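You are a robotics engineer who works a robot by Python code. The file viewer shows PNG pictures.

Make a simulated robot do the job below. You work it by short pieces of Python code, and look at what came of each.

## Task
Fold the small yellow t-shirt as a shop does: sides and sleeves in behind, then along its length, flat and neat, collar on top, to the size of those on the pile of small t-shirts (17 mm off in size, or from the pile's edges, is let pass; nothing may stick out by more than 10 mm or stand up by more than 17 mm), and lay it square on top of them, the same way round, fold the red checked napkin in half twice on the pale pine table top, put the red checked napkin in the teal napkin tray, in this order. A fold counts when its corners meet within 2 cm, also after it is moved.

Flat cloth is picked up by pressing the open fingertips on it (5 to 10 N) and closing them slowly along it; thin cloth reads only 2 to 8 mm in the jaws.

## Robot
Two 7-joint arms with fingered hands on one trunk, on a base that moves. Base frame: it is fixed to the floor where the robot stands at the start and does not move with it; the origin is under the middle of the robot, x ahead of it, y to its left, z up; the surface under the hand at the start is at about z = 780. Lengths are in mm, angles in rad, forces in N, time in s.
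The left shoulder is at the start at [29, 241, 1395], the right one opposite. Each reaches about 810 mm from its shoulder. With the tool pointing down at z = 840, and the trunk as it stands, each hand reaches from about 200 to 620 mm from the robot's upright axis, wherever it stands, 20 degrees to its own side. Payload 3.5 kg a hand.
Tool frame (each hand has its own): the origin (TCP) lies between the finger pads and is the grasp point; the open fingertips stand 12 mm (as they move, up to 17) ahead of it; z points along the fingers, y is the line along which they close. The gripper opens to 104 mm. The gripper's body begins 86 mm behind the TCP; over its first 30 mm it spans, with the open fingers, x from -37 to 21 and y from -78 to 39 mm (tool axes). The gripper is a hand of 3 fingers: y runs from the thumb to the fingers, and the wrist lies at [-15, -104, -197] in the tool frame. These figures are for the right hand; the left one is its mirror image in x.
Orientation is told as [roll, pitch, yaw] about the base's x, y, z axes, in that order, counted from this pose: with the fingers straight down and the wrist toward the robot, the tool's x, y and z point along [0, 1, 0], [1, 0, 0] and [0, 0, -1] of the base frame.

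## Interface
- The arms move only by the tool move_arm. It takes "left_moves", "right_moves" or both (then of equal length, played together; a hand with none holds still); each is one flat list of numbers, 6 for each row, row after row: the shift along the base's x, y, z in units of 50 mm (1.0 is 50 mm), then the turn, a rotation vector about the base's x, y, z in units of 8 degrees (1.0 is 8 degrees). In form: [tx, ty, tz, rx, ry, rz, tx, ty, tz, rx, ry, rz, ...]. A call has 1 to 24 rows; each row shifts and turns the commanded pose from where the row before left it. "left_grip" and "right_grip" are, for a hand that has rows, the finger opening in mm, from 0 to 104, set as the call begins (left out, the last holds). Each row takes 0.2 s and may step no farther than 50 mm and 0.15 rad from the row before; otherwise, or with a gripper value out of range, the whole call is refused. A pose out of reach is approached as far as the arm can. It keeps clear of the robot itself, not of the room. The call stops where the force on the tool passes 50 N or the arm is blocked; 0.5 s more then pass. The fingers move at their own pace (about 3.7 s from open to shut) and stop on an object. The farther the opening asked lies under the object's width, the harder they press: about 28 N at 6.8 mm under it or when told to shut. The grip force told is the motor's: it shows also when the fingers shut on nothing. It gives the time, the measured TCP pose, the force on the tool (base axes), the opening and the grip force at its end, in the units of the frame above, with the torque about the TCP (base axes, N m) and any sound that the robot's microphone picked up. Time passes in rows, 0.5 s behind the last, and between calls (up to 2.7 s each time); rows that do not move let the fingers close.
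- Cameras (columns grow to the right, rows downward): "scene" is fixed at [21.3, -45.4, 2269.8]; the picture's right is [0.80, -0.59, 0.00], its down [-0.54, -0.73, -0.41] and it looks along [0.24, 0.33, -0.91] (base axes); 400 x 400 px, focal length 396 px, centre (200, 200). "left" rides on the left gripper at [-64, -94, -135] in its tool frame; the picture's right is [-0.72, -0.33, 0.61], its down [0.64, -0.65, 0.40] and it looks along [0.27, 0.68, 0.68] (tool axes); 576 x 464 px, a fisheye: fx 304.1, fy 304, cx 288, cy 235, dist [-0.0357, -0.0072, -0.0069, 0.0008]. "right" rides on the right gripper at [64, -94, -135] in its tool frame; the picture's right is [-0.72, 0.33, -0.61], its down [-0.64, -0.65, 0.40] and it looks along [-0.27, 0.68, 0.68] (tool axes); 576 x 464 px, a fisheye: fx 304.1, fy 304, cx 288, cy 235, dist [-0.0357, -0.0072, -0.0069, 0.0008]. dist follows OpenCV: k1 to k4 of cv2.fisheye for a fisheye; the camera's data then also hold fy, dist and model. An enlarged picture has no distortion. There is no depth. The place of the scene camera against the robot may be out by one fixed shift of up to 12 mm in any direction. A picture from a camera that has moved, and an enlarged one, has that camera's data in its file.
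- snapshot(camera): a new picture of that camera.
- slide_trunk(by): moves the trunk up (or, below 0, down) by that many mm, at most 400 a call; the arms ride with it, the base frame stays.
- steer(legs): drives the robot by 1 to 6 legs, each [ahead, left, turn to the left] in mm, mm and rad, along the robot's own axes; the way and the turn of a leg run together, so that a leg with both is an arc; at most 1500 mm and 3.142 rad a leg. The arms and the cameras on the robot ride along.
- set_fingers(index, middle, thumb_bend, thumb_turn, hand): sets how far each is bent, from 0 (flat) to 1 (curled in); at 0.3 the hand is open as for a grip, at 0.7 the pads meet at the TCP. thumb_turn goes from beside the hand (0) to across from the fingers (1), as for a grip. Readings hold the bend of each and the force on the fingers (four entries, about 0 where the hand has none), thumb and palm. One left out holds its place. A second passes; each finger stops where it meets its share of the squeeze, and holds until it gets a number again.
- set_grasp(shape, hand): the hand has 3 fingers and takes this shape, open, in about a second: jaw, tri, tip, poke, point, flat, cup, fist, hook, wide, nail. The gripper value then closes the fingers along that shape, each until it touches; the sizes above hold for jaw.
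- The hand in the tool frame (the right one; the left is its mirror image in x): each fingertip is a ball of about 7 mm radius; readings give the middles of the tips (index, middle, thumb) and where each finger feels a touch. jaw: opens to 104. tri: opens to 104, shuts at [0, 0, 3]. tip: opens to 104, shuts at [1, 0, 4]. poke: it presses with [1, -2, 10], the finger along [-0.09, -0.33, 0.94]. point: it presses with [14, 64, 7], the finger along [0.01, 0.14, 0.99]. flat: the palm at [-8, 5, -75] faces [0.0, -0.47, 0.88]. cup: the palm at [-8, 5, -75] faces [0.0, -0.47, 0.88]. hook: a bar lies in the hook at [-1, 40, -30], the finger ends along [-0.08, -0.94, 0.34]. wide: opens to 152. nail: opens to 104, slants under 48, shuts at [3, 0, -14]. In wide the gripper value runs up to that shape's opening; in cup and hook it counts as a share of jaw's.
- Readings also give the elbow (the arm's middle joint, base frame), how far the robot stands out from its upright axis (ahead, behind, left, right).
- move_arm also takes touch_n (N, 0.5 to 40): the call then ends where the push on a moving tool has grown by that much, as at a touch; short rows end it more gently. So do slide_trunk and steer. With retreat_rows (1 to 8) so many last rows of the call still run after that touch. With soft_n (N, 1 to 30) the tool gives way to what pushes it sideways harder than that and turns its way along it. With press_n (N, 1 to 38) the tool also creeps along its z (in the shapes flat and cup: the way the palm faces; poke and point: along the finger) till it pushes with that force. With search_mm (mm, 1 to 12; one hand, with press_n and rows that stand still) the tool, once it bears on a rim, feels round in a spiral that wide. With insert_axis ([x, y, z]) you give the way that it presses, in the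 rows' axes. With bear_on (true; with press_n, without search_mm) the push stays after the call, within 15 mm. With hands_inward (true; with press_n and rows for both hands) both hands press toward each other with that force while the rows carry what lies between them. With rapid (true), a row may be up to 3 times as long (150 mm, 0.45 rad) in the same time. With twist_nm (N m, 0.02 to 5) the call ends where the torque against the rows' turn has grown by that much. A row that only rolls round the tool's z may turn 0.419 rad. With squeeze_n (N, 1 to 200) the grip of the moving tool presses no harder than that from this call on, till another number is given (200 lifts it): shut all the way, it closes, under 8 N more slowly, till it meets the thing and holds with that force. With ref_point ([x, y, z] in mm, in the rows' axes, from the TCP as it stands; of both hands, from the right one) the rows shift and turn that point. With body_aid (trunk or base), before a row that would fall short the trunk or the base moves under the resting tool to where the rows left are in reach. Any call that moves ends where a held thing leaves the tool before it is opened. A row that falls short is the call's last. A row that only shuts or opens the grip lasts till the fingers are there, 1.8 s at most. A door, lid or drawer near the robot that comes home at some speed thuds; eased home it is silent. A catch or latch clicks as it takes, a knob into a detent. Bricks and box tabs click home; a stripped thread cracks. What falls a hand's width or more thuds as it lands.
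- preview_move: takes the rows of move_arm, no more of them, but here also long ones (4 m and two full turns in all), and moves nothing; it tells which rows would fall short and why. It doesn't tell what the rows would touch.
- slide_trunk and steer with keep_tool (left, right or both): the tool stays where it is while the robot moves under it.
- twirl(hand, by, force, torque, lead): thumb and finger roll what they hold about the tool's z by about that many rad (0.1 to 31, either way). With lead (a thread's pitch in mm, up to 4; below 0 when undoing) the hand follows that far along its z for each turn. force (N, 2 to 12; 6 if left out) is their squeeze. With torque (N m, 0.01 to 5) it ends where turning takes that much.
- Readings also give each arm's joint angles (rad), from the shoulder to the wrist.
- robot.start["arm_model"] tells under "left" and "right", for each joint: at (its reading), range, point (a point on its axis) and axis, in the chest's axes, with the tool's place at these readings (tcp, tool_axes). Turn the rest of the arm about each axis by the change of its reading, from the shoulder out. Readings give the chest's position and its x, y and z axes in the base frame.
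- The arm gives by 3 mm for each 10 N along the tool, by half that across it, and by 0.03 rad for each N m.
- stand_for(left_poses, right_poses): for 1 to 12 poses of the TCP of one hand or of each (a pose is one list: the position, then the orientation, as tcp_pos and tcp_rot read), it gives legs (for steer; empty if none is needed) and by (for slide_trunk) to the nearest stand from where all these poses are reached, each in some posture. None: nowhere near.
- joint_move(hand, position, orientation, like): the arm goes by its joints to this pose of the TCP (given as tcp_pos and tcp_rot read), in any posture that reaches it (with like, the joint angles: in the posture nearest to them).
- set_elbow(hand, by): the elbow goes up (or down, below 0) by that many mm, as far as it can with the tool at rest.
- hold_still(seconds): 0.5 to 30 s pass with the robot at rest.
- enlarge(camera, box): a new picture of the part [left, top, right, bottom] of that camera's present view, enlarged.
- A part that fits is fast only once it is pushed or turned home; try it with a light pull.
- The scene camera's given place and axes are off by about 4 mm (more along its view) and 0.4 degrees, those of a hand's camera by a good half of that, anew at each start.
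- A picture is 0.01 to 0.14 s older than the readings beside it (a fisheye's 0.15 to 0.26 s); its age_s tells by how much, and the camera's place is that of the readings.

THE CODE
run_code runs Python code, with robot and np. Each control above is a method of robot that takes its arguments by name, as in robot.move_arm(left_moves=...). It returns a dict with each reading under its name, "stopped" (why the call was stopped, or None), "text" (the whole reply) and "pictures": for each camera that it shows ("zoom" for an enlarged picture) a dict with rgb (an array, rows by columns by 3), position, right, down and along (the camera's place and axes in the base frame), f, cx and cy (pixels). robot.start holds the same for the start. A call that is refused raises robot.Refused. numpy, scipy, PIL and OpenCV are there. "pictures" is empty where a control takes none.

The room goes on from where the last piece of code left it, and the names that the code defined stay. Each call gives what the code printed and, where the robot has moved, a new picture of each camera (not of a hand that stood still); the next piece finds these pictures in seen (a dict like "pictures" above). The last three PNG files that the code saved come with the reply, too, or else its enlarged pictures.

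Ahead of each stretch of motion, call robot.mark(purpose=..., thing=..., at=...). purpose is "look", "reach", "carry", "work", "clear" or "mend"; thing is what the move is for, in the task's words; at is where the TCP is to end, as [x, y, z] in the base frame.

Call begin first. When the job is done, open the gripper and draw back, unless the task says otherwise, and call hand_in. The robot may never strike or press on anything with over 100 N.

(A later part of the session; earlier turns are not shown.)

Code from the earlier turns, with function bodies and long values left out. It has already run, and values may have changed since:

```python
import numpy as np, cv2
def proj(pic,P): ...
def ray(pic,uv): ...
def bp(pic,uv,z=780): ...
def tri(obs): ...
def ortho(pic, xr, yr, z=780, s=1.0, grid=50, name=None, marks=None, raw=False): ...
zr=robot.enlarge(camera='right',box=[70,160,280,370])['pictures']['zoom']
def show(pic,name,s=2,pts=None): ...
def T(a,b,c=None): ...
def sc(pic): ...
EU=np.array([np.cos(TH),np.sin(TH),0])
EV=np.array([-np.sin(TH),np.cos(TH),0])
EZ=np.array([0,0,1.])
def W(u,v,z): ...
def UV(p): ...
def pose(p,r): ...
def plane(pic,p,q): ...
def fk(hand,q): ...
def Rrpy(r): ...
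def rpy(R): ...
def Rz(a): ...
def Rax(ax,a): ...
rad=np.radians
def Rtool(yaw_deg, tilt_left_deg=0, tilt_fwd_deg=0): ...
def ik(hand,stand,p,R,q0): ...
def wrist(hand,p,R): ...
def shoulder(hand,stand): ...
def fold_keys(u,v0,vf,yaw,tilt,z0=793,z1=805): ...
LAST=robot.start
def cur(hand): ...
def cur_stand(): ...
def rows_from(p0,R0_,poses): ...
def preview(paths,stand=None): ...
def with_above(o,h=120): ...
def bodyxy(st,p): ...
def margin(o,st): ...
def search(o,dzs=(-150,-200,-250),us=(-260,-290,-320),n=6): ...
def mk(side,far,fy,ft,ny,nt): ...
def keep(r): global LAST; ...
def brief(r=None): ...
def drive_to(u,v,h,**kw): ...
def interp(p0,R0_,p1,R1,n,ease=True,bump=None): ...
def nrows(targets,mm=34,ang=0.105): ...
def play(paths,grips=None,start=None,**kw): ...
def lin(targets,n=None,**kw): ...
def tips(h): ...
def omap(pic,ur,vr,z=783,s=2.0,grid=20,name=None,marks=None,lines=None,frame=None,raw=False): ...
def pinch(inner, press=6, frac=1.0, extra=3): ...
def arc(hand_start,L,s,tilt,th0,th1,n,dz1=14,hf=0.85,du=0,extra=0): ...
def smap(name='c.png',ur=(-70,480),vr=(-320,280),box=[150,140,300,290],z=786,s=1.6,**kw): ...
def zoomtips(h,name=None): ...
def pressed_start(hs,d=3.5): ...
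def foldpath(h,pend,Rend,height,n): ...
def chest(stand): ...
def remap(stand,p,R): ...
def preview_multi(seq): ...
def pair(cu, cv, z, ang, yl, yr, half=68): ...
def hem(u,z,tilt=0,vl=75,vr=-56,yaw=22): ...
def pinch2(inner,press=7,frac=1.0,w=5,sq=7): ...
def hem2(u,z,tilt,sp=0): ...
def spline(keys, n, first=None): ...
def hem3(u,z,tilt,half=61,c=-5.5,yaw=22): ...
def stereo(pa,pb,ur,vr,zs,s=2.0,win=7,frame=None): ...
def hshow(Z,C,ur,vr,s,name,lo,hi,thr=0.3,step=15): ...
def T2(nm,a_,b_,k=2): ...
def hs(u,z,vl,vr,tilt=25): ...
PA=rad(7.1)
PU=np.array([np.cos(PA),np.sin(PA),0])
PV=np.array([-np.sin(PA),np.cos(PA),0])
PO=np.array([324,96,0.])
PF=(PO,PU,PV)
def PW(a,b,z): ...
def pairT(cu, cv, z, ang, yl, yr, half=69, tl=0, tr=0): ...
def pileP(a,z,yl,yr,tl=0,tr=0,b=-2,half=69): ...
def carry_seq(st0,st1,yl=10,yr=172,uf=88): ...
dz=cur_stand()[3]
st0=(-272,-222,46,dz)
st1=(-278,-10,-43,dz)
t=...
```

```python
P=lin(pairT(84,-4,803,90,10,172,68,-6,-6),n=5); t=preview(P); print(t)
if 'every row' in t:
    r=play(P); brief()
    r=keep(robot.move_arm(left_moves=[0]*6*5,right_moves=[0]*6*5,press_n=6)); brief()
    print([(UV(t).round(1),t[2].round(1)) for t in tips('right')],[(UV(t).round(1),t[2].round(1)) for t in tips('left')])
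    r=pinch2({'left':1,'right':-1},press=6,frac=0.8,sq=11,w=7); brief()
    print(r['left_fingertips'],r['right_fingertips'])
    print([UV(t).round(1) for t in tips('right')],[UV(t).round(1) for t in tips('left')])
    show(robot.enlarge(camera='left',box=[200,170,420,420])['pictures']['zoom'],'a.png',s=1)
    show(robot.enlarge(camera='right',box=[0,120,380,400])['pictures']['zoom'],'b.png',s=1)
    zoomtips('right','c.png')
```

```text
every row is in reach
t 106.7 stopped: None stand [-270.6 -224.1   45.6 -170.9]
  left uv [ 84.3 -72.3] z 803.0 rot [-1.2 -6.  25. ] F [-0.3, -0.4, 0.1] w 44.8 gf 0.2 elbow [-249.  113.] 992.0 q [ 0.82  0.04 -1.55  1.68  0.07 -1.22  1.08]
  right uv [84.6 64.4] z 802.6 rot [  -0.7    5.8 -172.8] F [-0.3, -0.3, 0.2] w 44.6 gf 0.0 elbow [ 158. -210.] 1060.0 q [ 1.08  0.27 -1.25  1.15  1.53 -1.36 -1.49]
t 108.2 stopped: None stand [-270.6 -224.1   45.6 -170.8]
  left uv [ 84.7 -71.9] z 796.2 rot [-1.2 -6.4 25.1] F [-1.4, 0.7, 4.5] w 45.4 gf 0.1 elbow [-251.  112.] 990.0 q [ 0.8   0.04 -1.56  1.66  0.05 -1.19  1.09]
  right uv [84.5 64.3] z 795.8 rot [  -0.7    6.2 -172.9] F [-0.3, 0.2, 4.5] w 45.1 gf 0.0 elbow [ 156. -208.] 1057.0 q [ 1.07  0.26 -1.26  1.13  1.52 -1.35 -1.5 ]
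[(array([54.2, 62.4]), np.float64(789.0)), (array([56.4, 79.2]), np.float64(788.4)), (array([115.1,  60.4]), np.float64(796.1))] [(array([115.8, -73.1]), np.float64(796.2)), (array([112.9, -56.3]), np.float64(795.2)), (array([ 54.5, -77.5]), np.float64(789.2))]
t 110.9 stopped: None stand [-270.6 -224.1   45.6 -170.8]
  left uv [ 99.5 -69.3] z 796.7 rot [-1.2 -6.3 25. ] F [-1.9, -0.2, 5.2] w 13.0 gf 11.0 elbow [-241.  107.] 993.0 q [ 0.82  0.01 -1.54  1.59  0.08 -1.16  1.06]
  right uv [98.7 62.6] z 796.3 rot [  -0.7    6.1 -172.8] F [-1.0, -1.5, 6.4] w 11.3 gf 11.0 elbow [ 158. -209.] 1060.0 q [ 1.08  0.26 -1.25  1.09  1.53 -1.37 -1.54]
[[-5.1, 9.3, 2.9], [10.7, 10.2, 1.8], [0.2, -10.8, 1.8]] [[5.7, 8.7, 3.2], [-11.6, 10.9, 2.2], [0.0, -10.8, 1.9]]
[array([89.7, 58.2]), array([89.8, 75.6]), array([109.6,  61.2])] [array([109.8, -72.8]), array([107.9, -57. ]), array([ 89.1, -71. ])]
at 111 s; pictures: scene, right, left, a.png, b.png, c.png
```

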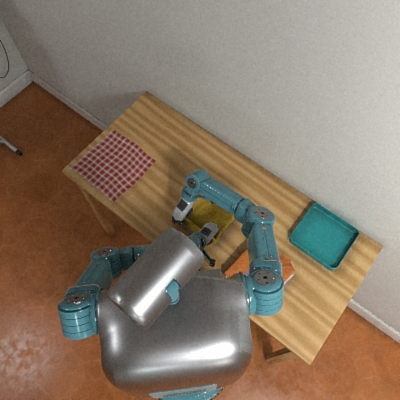

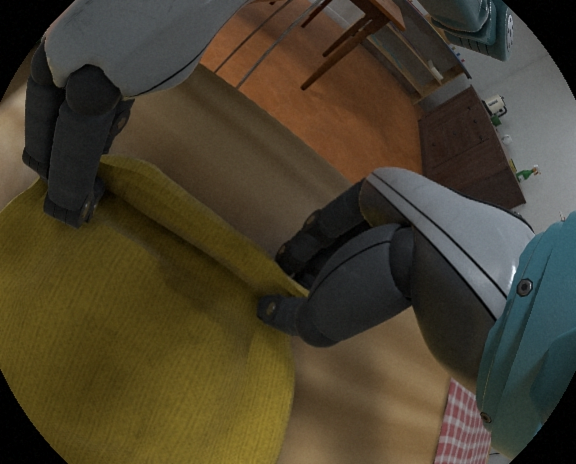

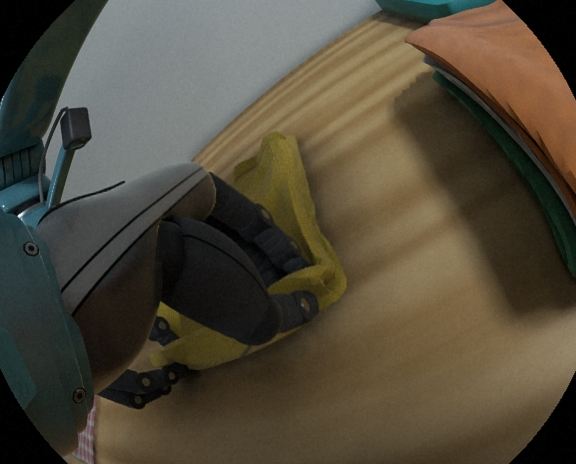

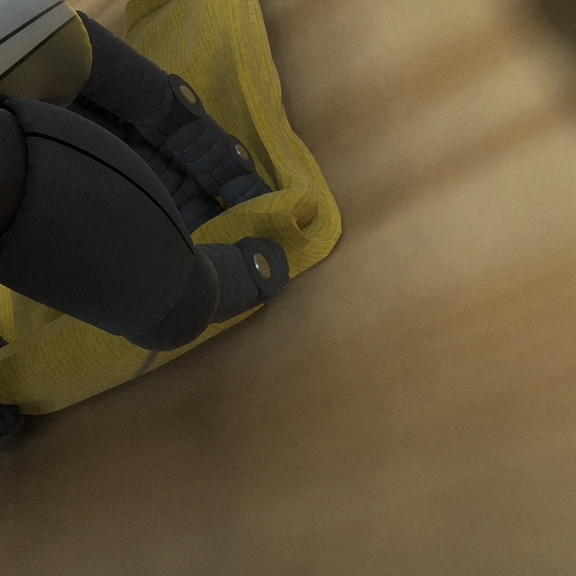

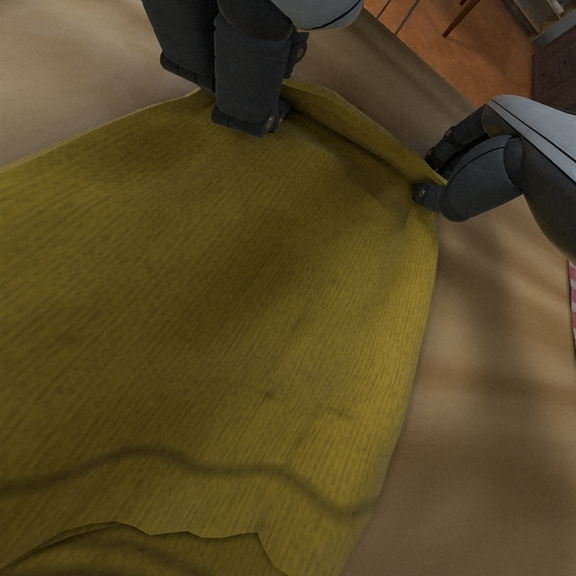

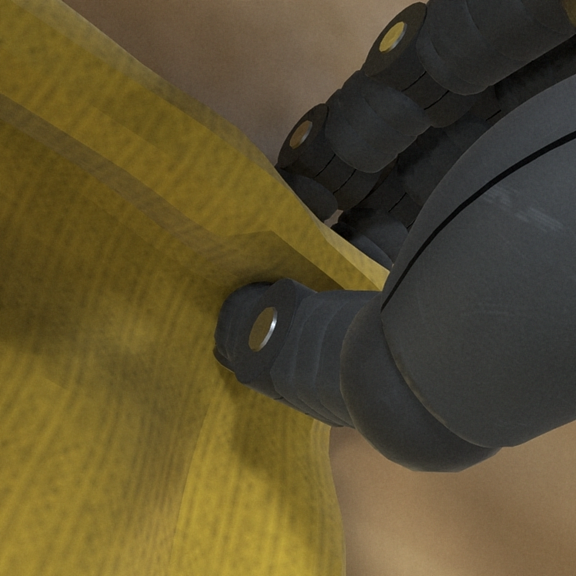

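```python
robot.mark(purpose='carry',thing='small yellow t-shirt',at=[float(x) for x in PW(25,-2,870)])
def pc(u,z,t=0,half=66.5): return pairT(u,-3.5,z,90,10,172,half,t,t)
P=spline([pc(104,850,-3),pc(130,940),pc(165,1010),pc(180,1045)],16); t=preview(P); print(t)
if 'every row' in t:
    r=play({h:P[h][:6] for h in P},start=pressed_start(['left','right'],3)); brief()
    if min(r['left_gripper_width'],r['right_gripper_width'])>6 and not r['stopped']:
        za_=robot.enlarge(camera='left',box=[150,120,420,440])['pictures']['zoom']; show(za_,'a.png',s=2)
```

```text
every row is in reach
t 112.6 stopped: None stand [-270.6 -224.1   45.6 -171.9]
  left uv [109.7 -69.9] z 877.3 rot [-0.5 -1.4 25.4] F [0.0, 0.0, 0.0] w 12.5 gf 11.3 elbow [-194.  129.] 1048.0 q [ 1.06 -0.06 -1.52  1.69  0.38 -1.38  1.09]
  right uv [111.2  62.4] z 878.5 rot [  -0.2    2.  -172.7] F [0.5, 0.3, -0.7] w 6.0 gf 11.3 elbow [ 180. -215.] 1087.0 q [ 1.17  0.33 -1.16  1.2   1.65 -1.52 -1.46]
at 113 s; pictures: scene, right, left
```

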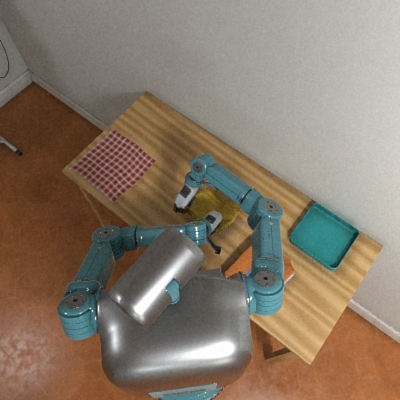

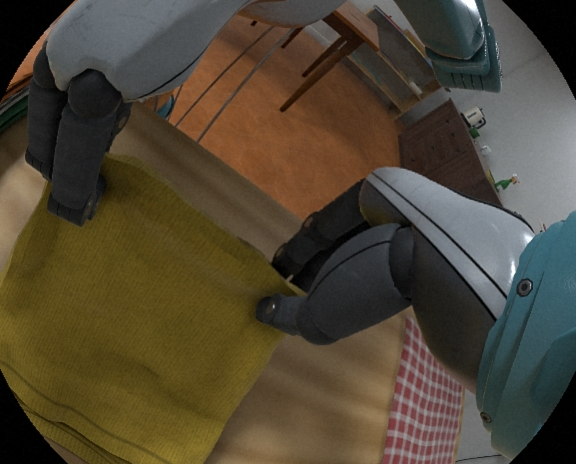

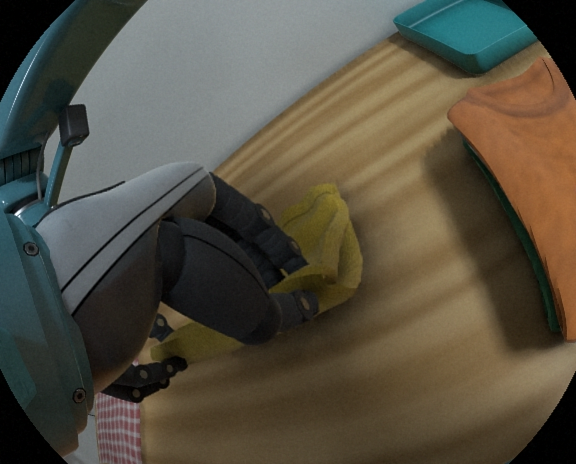

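```python
print(LAST['left_fingertips'],LAST['right_fingertips'])
show(robot.enlarge(camera='left',box=[130,160,400,420])['pictures']['zoom'],'a.png',s=2)
show(robot.enlarge(camera='right',box=[0,120,340,464])['pictures']['zoom'],'b.png',s=2)
zoomtips('right','c.png')
```

```text
[[-5.1, 9.3, 2.9], [10.7, 10.2, 1.8], [-0.3, -9.2, 0.8]] [[7.2, 7.5, 4.1], [-11.0, 8.8, 3.7], [0.1, -12.8, 2.8]]
at 113 s; pictures: a.png, b.png, c.png
```

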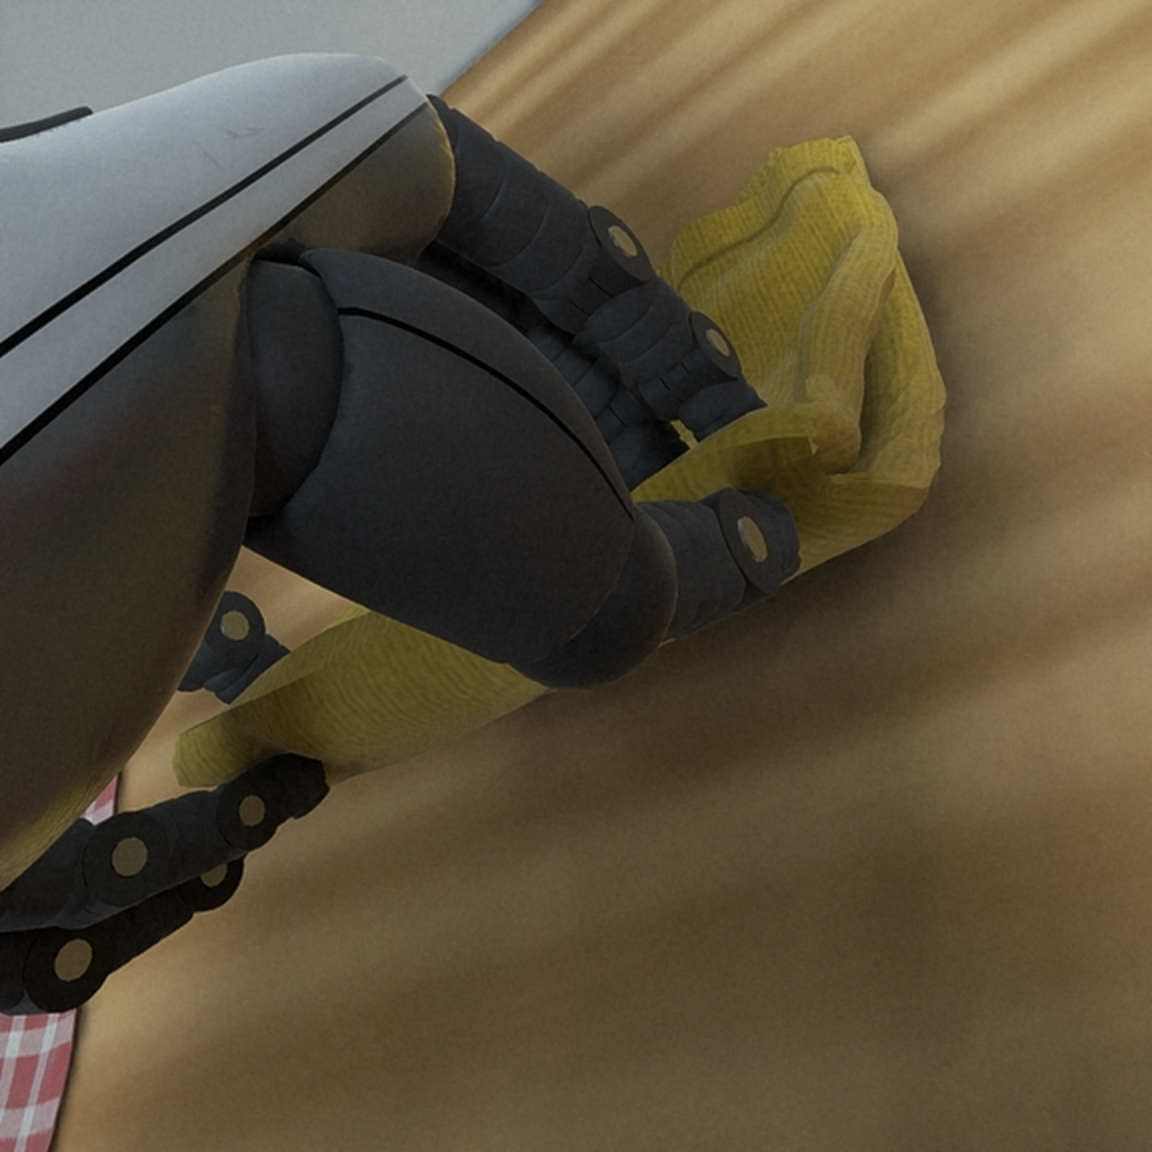

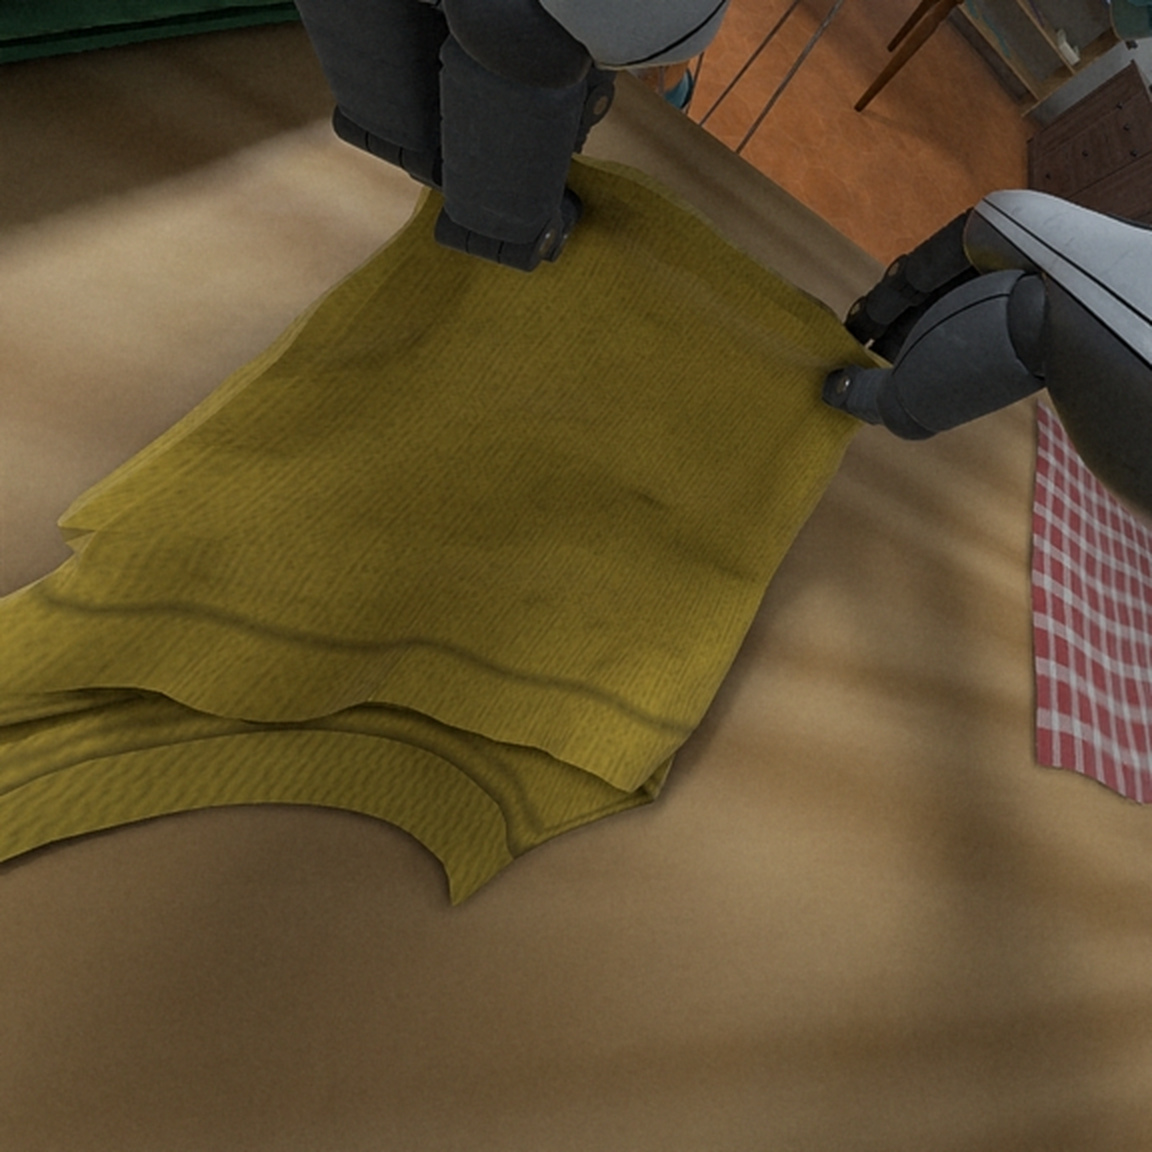

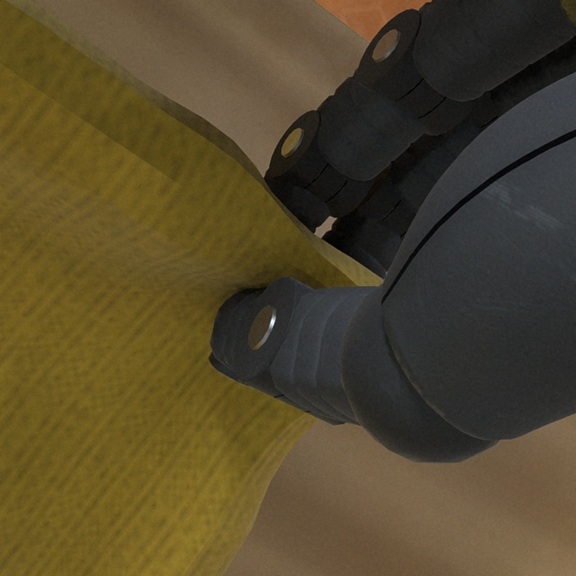

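```python
r=play({h:P[h][6:] for h in P}); brief(); print(LAST['left_fingertips'],LAST['right_fingertips'])
zA=robot.enlarge(camera='left',box=[130,160,420,440])['pictures']['zoom']; zB=robot.enlarge(camera='right',box=[0,120,340,464])['pictures']['zoom']
show(zA,'a.png',s=2); show(zB,'b.png',s=2)
zS=robot.enlarge(camera='scene',box=[165,165,265,265])['pictures']['zoom']; show(zS,'c.png',s=2)
```

```text
t 115.3 stopped: None stand [-270.6 -224.1   45.6 -170.9]
  left uv [180.2 -70.1] z 1045.8 rot [-0.1 -0.3 24.9] F [-0.5, 0.3, -1.1] w 12.5 gf 11.0 elbow [-127.  122.] 1227.0 q [ 1.7  -0.24 -1.52  1.43  1.   -1.31  1.11]
  right uv [180.4  63.2] z 1045.0 rot [   0.     0.3 -173.3] F [0.3, -0.5, -0.6] w 5.8 gf 11.3 elbow [ 202. -196.] 1178.0 q [ 1.48  0.33 -1.04  1.01  1.81 -1.83 -1.46]
[[-5.1, 9.3, 2.9], [10.7, 10.2, 1.8], [-0.3, -9.2, 0.8]] [[7.5, 6.7, 4.4], [-11.0, 8.8, 3.7], [0.1, -12.8, 2.8]]
at 117 s; pictures: scene, right, left, a.png, b.png, c.png
```

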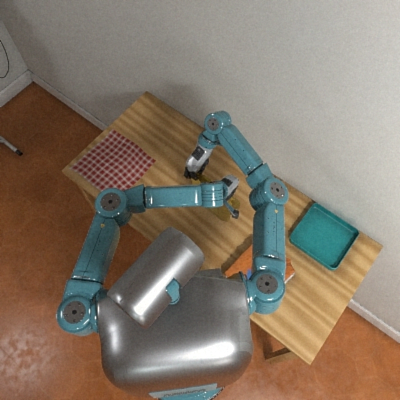

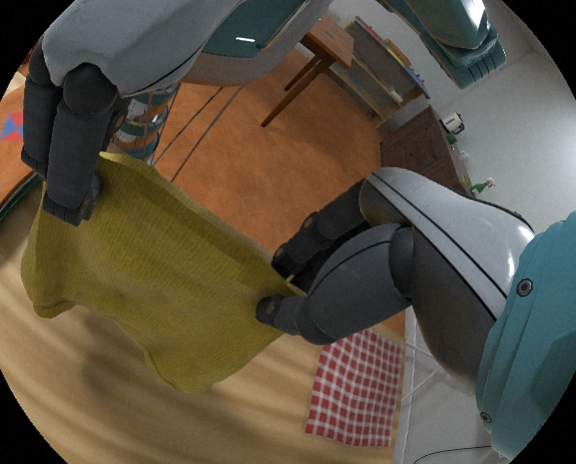

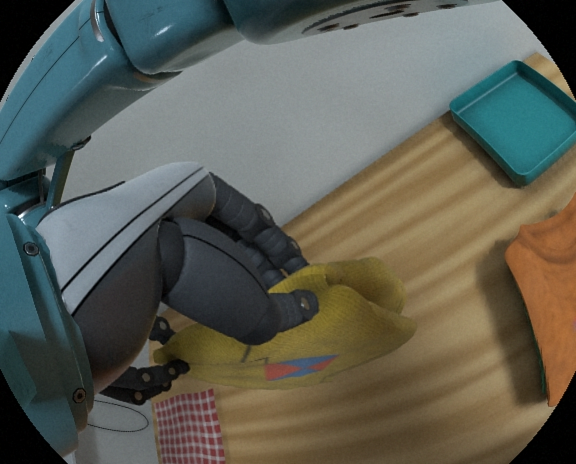

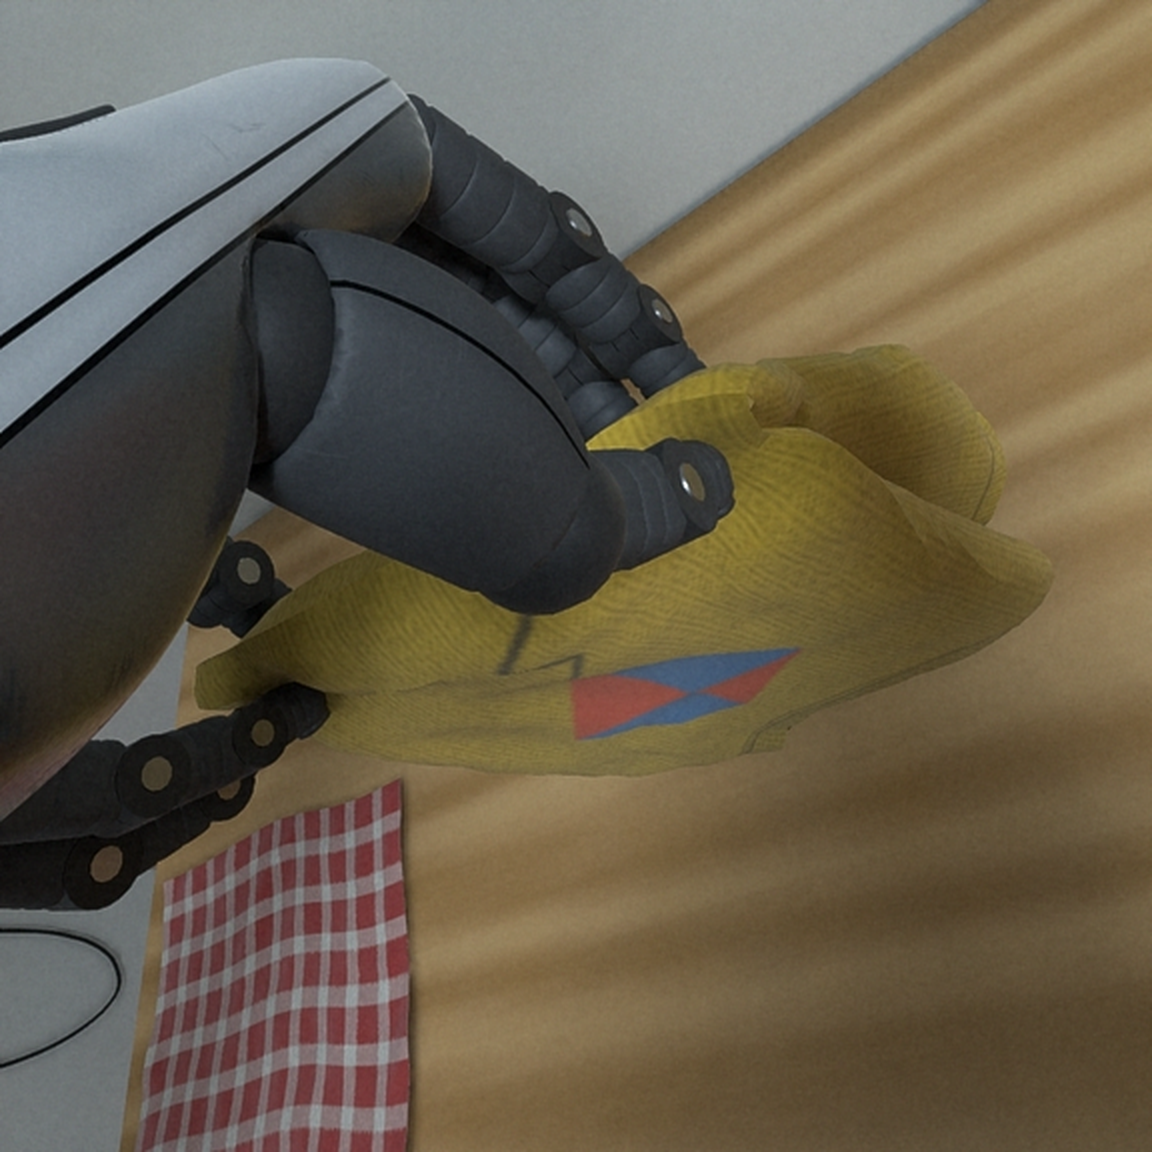

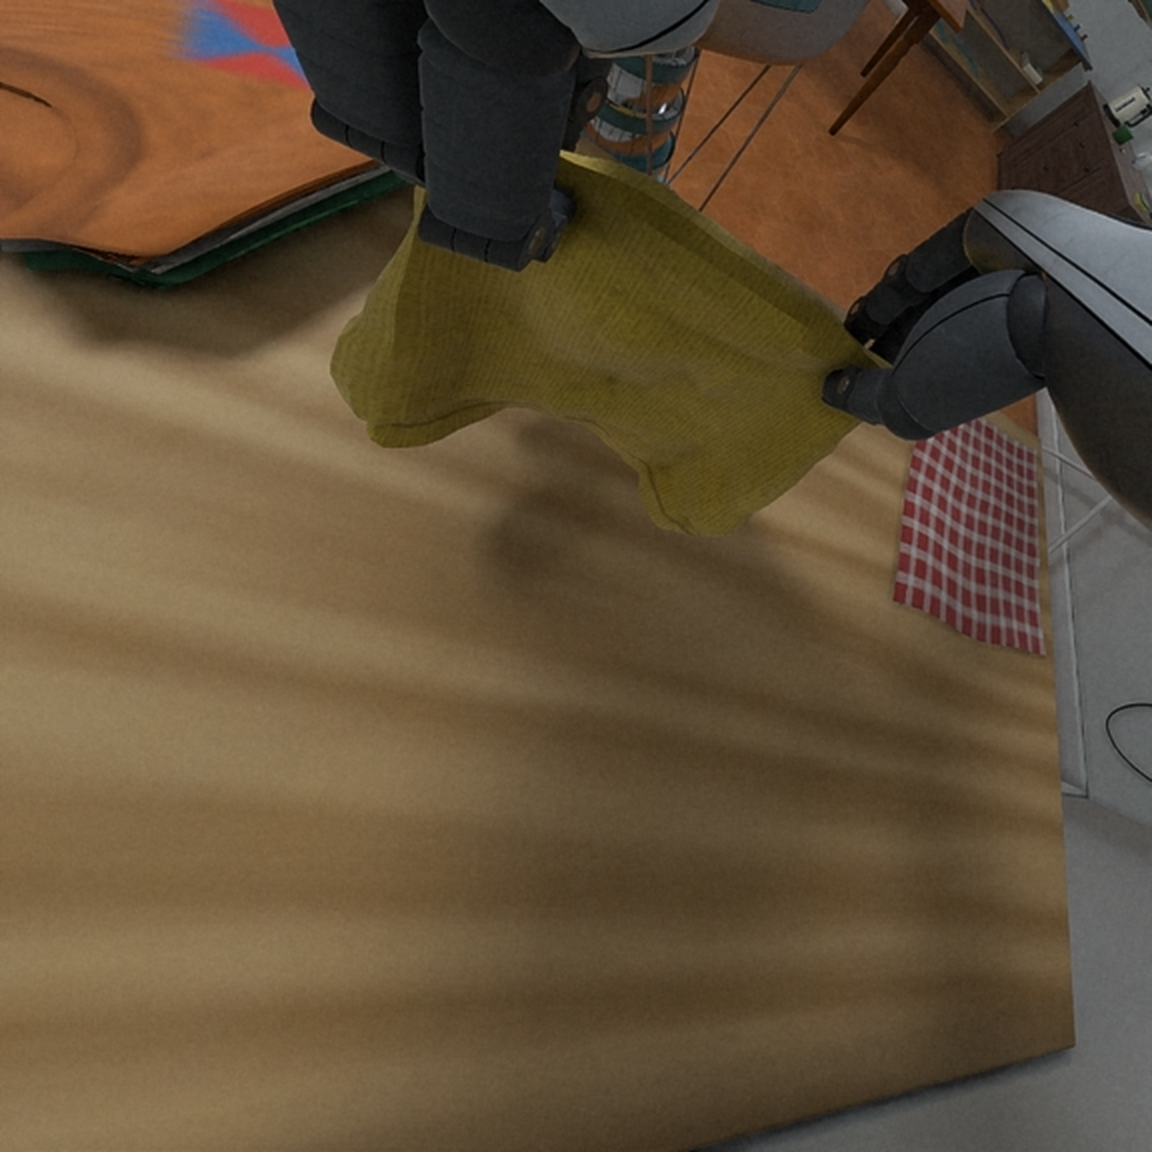

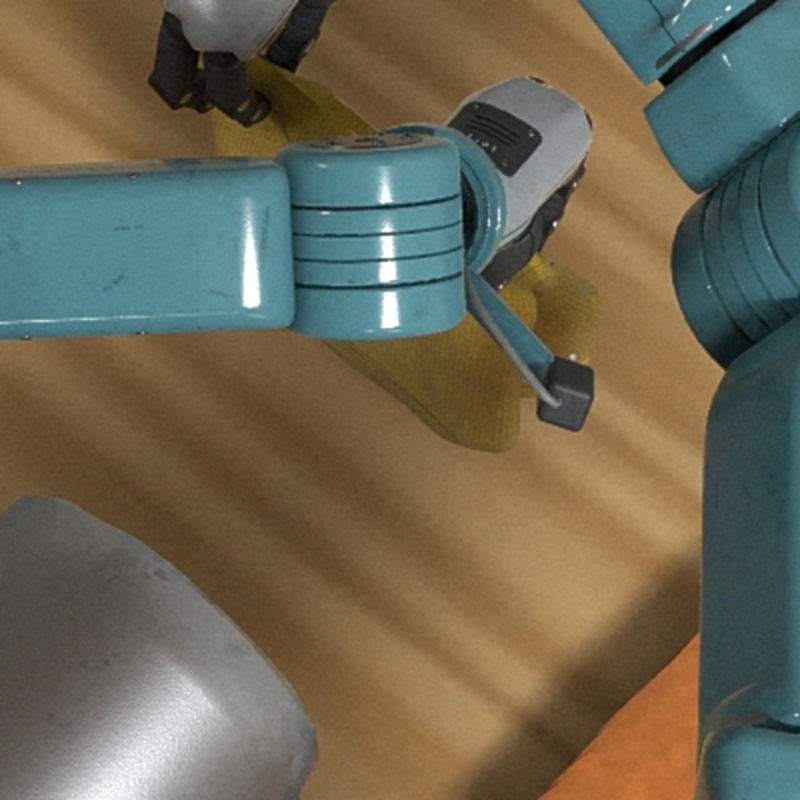

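```python
HALF=66.5; YL,YR=10,172
def pp(a,z,tl=0,tr=0,b=-2): return pileP(a,z,YL,YR,tl,tr,b,HALF)
lay=[(258,1070,0,0),(258,1012,2,2),(232,1003,5,4),(188,984,10,8),(130,940,18,13),(80,895,28,18),(50,871,35,22),(30,868,35,22),(-10,868,10,5)]
def turn_keys(st0,st1,fs):
    h=st0[2]; b0=90-h; b1=-98-st1[2]; c=(cur('left')[0]+cur('right')[0])/2
    cb0=bodyxy(st0,c); cb1=bodyxy(st1,PW(258,-2,0)); out=[]
    for f in fs:
        cb=cb0+(cb1-cb0)*f; a=b0+(b1-b0)*f+h
        cw=np.array(st0[:2])+np.array([[np.cos(rad(h)),-np.sin(rad(h))],[np.sin(rad(h)),np.cos(rad(h))]])@cb
        out.append(pairT(cw[0],cw[1],c[2]+(1070-c[2])*min(1,3*f),a,YL+a-90,YR+a-90,HALF))
    return out
st0=cur_stand()
for st1 in [(-278,-10,-43),(-265,-40,-40),(-265,-10,-45),(-265,-60,-38),(-265,20,-48),(-265,-40,-45)]:
    st1=st1+(st0[3],)
    seq=[(st0,k) for k in turn_keys(st0,st1,[.2,.4,.6,.8,1])]+[(st1,pp(*k)) for k in lay]
    print(st1[:3],bodyxy(st1,PW(258,-2,0)).round(),preview_multi(seq)[:500])
```

```text
(-278, -10, -43) [594. 134.] every row is in reach
(-265, -40, -40) [571. 118.] every row is in reach
(-265, -10, -45) [580. 146.] every row is in reach
(-265, -60, -38) [563. 113.] every row is in reach
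(-265, 20, -48) [594. 156.] every row is in reach
(-265, -40, -45) [559. 167.] every row is in reach
at 117 s; pictures: scene
```

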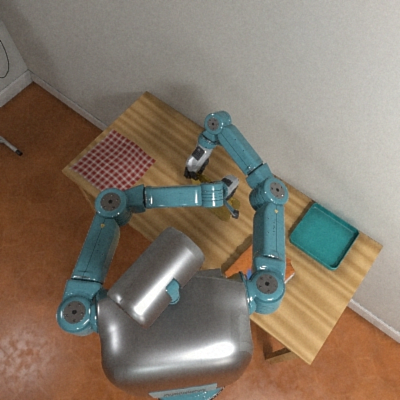

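```python
st1=(-267,-40,-41,st0[3])
ks=turn_keys(st0,st1,np.linspace(0,0.45,10)[1:])
P=spline(ks,14); t=preview(P); print(t)
if 'every row' in t:
    r=play(P); brief()
    if not r['stopped']:
        r=drive_to(*st1[:3]); brief()
        pl_,pr_=cur('left')[0],cur('right')[0]; c0=UV((pl_+pr_)/2); d=UV(pr_)-UV(pl_); a0=np.degrees(np.arctan2(d[1],d[0])); c1=UV(PW(258,-2,0)); print(c0,a0,np.linalg.norm(d))
        ks=[pairT(*(c0+(c1-c0)*f),1070,a0+(-98-a0)*f,YL+a0+(-98-a0)*f-90,YR+a0+(-98-a0)*f-90,HALF) for f in np.linspace(0,1,10)[1:]]
        P=spline(ks,16); t=preview(P); print(t)
        if 'every row' in t and not r['stopped']:
            r=play(P); brief(); print(LAST['left_fingertips'],LAST['right_fingertips'])
            show(robot.enlarge(camera='scene',box=[235,200,335,300])['pictures']['zoom'],'c.png',s=2)
```

```text
every row is in reach
t 119.9 stopped: None stand [-270.6 -224.1   45.6 -170.4]
  left uv [68.  75.2] z 1069.8 rot [  0.1  -0.2 -20.3] F [0.3, 0.1, -0.7] w 12.4 gf 10.8 elbow [-261.  256.] 1214.0 q [ 1.63  0.4  -1.36  1.71  1.62 -1.12 -0.12]
  right uv [162.3 167.9] z 1070.4 rot [  0.   -0.3 141.6] F [0.5, 0.1, -1.4] w 3.2 gf 10.6 elbow [ 188. -174.] 1192.0 q [ 1.53  0.25 -1.07  1.04  1.62 -1.38 -0.7 ]
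t 123.9 stopped: None stand [-266.   -41.   -39.8 -170.4]
  left uv [  59.5 -351.9] z 1069.8 rot [ 1.000e-01 -1.000e-01 -1.056e+02] F [0.3, -0.4, -0.1] w 12.4 gf 11.1 elbow [213.  -9.] 1214.0 q [ 1.63  0.4  -1.36  1.71  1.62 -1.12 -0.11]
  right uv [ 159.4 -438.8] z 1070.1 rot [-0.1 -0.3 56.3] F [-0.2, -0.2, -0.8] w 3.2 gf 11.2 elbow [-178. -492.] 1192.0 q [ 1.53  0.25 -1.07  1.04  1.62 -1.38 -0.7 ]
[ 109.43567198 -395.35919895] -40.987598869108076 132.38447794209108
every row is in reach
t 127.7 stopped: None stand [-266.   -41.2  -39.7 -171.4]
  left uv [ 257.4 -251.2] z 1069.7 rot [ 1.000e-01 -1.000e-01 -1.628e+02] F [-0.1, -0.8, -0.2] w 12.4 gf 10.3 elbow [200. -38.] 1226.0 q [ 1.67  0.29 -1.27  0.66  1.95 -2.   -1.87]
  right uv [ 239.1 -383.1] z 1069.7 rot [ 0.  -0.2 -1.1] F [0.2, -0.1, -0.8] w 3.2 gf 11.1 elbow [-131. -443.] 1212.0 q [ 1.63  0.03 -1.3   1.13  1.   -1.27  0.68]
[[-5.1, 9.3, 2.9], [10.7, 10.2, 1.8], [-1.0, -8.3, 1.1]] [[5.8, 6.1, 4.6], [-10.3, 8.4, 4.0], [-2.8, -12.0, 3.2]]
at 128 s; pictures: scene, right, left, c.png
```

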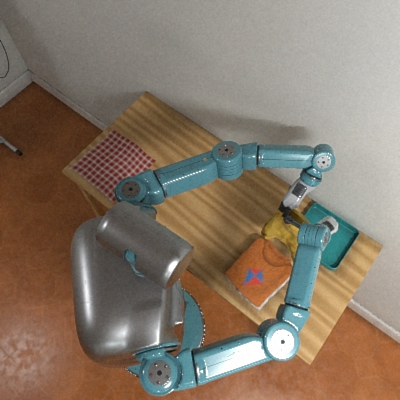

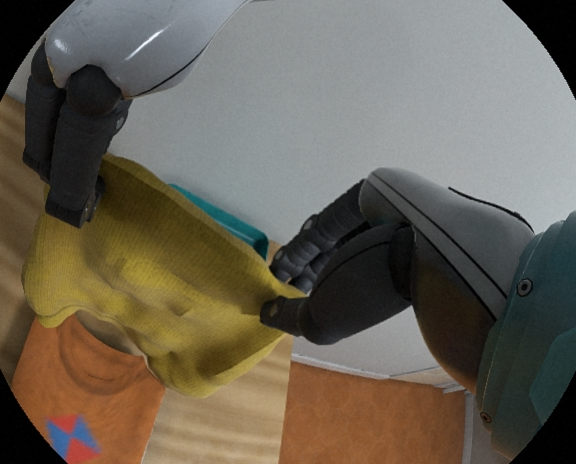

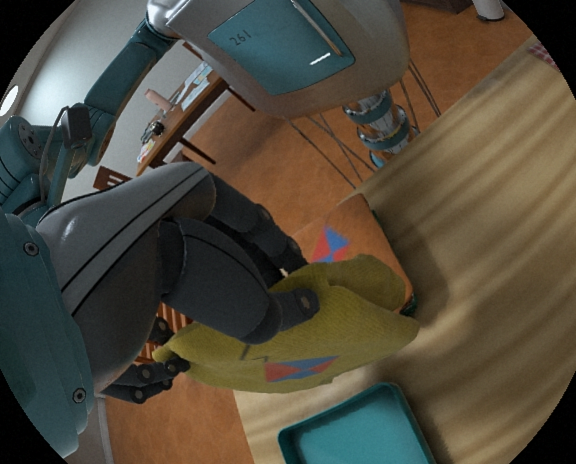

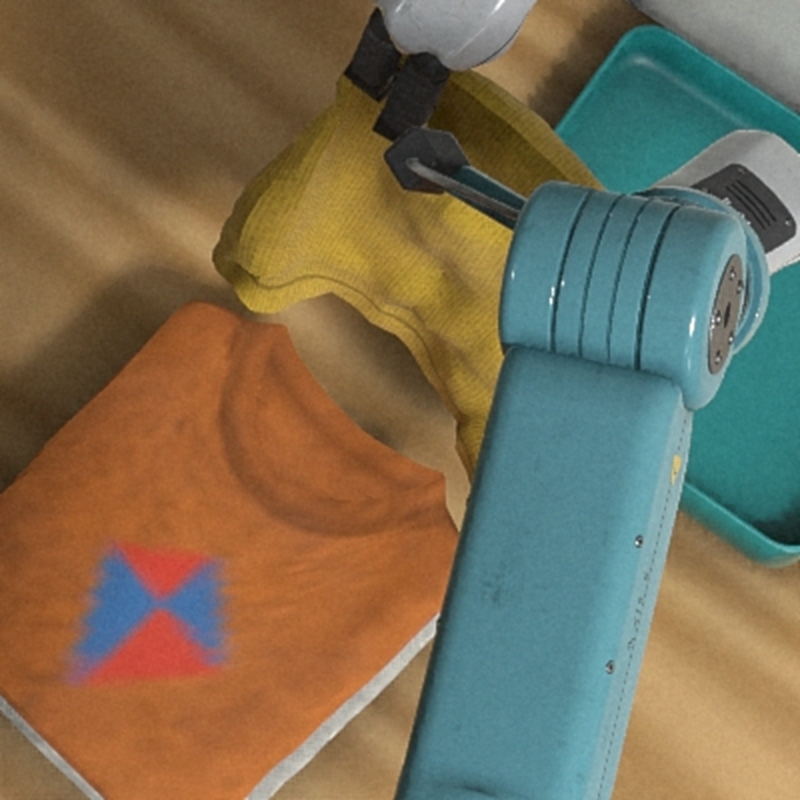

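```python
def PUV(p): d=np.asarray(p,float)-PO; return np.array([d@PU,d@PV])
zS=sc(robot.enlarge(camera='scene',box=[235,200,335,300])['pictures']['zoom'])
zB=robot.enlarge(camera='right',box=[10,230,260,420])['pictures']['zoom']; show(zB,'b.png',s=2)
zA=robot.enlarge(camera='left',box=[230,230,440,420])['pictures']['zoom']; show(zA,'a.png',s=2)
for z in (870,890,910):
    print(z,[ (PUV(bp(zS,np.array(q)/2,z)).round(), (proj(zB,bp(zS,np.array(q)/2,z))*2).round()) for q in [(250,312),(215,262),(330,293)]])
```

```text
870 [(array([204.,  61.]), array([582., 213.])), (array([210.,  88.]), array([519., 171.])), (array([238.,  41.]), array([690., 161.]))]
890 [(array([197.,  58.]), array([568., 226.])), (array([203.,  86.]), array([500., 181.])), (array([230.,  39.]), array([684., 169.]))]
910 [(array([189.,  56.]), array([552., 241.])), (array([196.,  83.]), array([478., 193.])), (array([222.,  37.]), array([678., 178.]))]
at 130 s; pictures: b.png, a.png
```

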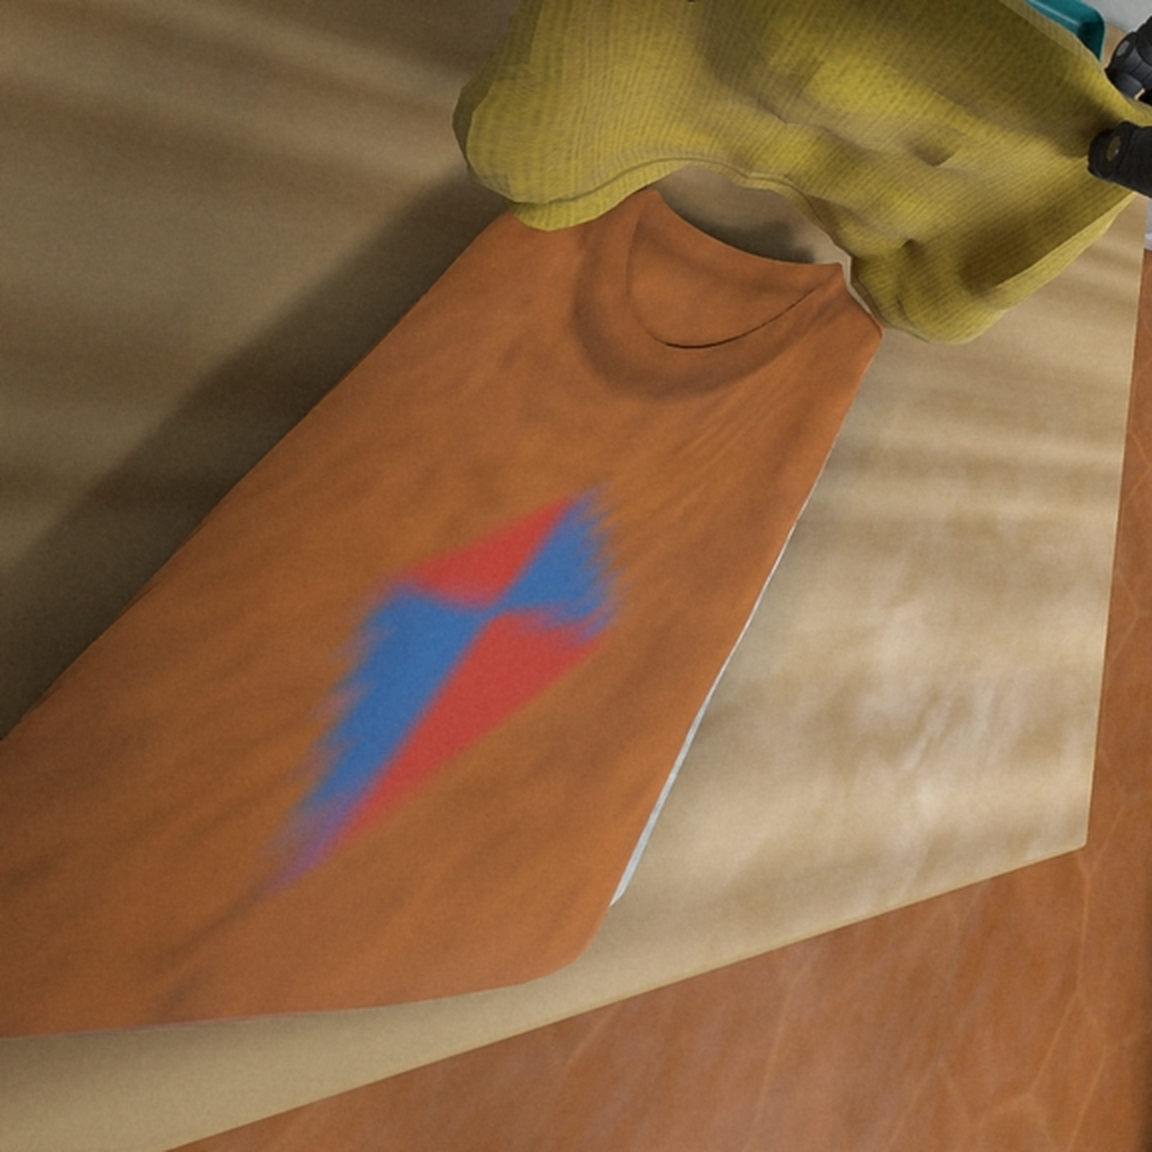

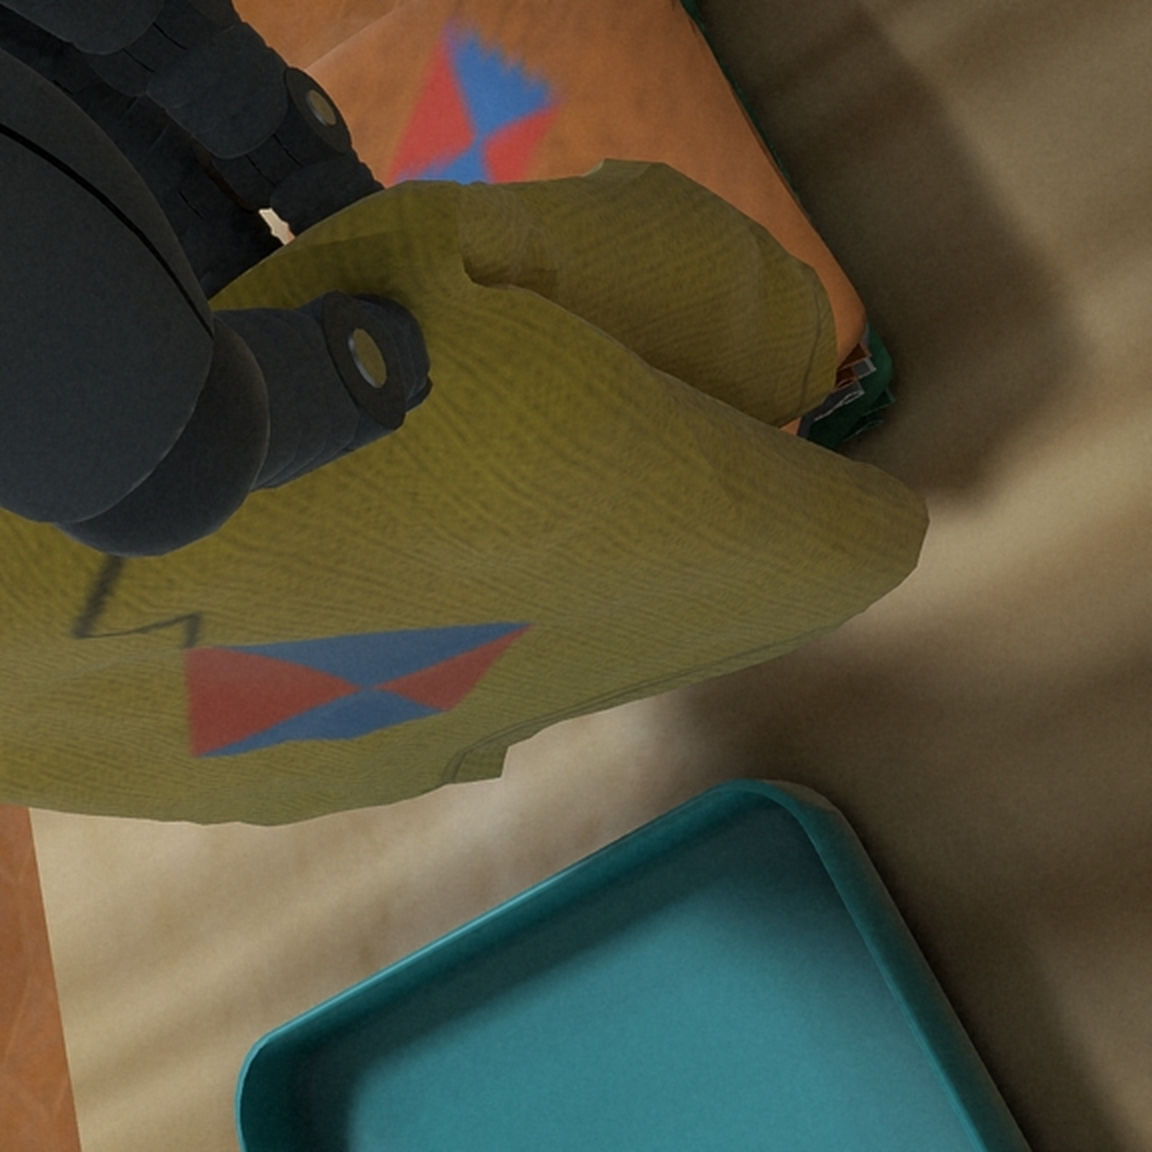

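```python
P=spline([pp(266,1045,14,12),pp(270,1003,26,22)],8); t=preview(P); print(t)
if 'every row' in t:
    r=play(P); brief(); print(LAST['left_fingertips'],LAST['right_fingertips'])
    show(robot.enlarge(camera='scene',box=[235,200,335,300])['pictures']['zoom'],'c.png',s=2)
    show(robot.enlarge(camera='right',box=[10,140,320,460])['pictures']['zoom'],'b.png',s=2)
    show(robot.enlarge(camera='left',box=[200,200,500,460])['pictures']['zoom'],'a.png',s=2)
```

```text
every row is in reach
t 131.7 stopped: None stand [-266.   -41.2  -39.7 -169.4]
  left uv [ 269.3 -252.9] z 1003.6 rot [   4.7   25.6 -162.1] F [1.0, 0.1, -0.9] w 12.2 gf 11.3 elbow [223.  22.] 1201.0 q [ 1.58  0.5  -1.38  1.3   1.65 -1.62 -1.65]
  right uv [ 250.8 -384.5] z 1003.2 rot [  3.2 -21.9  -1.3] F [-0.7, -0.2, -0.8] w 3.0 gf 11.5 elbow [-176. -473.] 1132.0 q [ 1.35  0.2  -1.37  1.45  0.44 -0.94  1.04]
[[-5.1, 9.3, 2.9], [10.7, 10.2, 1.8], [-1.0, -8.3, 1.1]] [[5.8, 6.1, 4.6], [-10.8, 9.0, 5.5], [-2.8, -12.0, 3.2]]
at 133 s; pictures: scene, right, left, c.png, b.png, a.png
```

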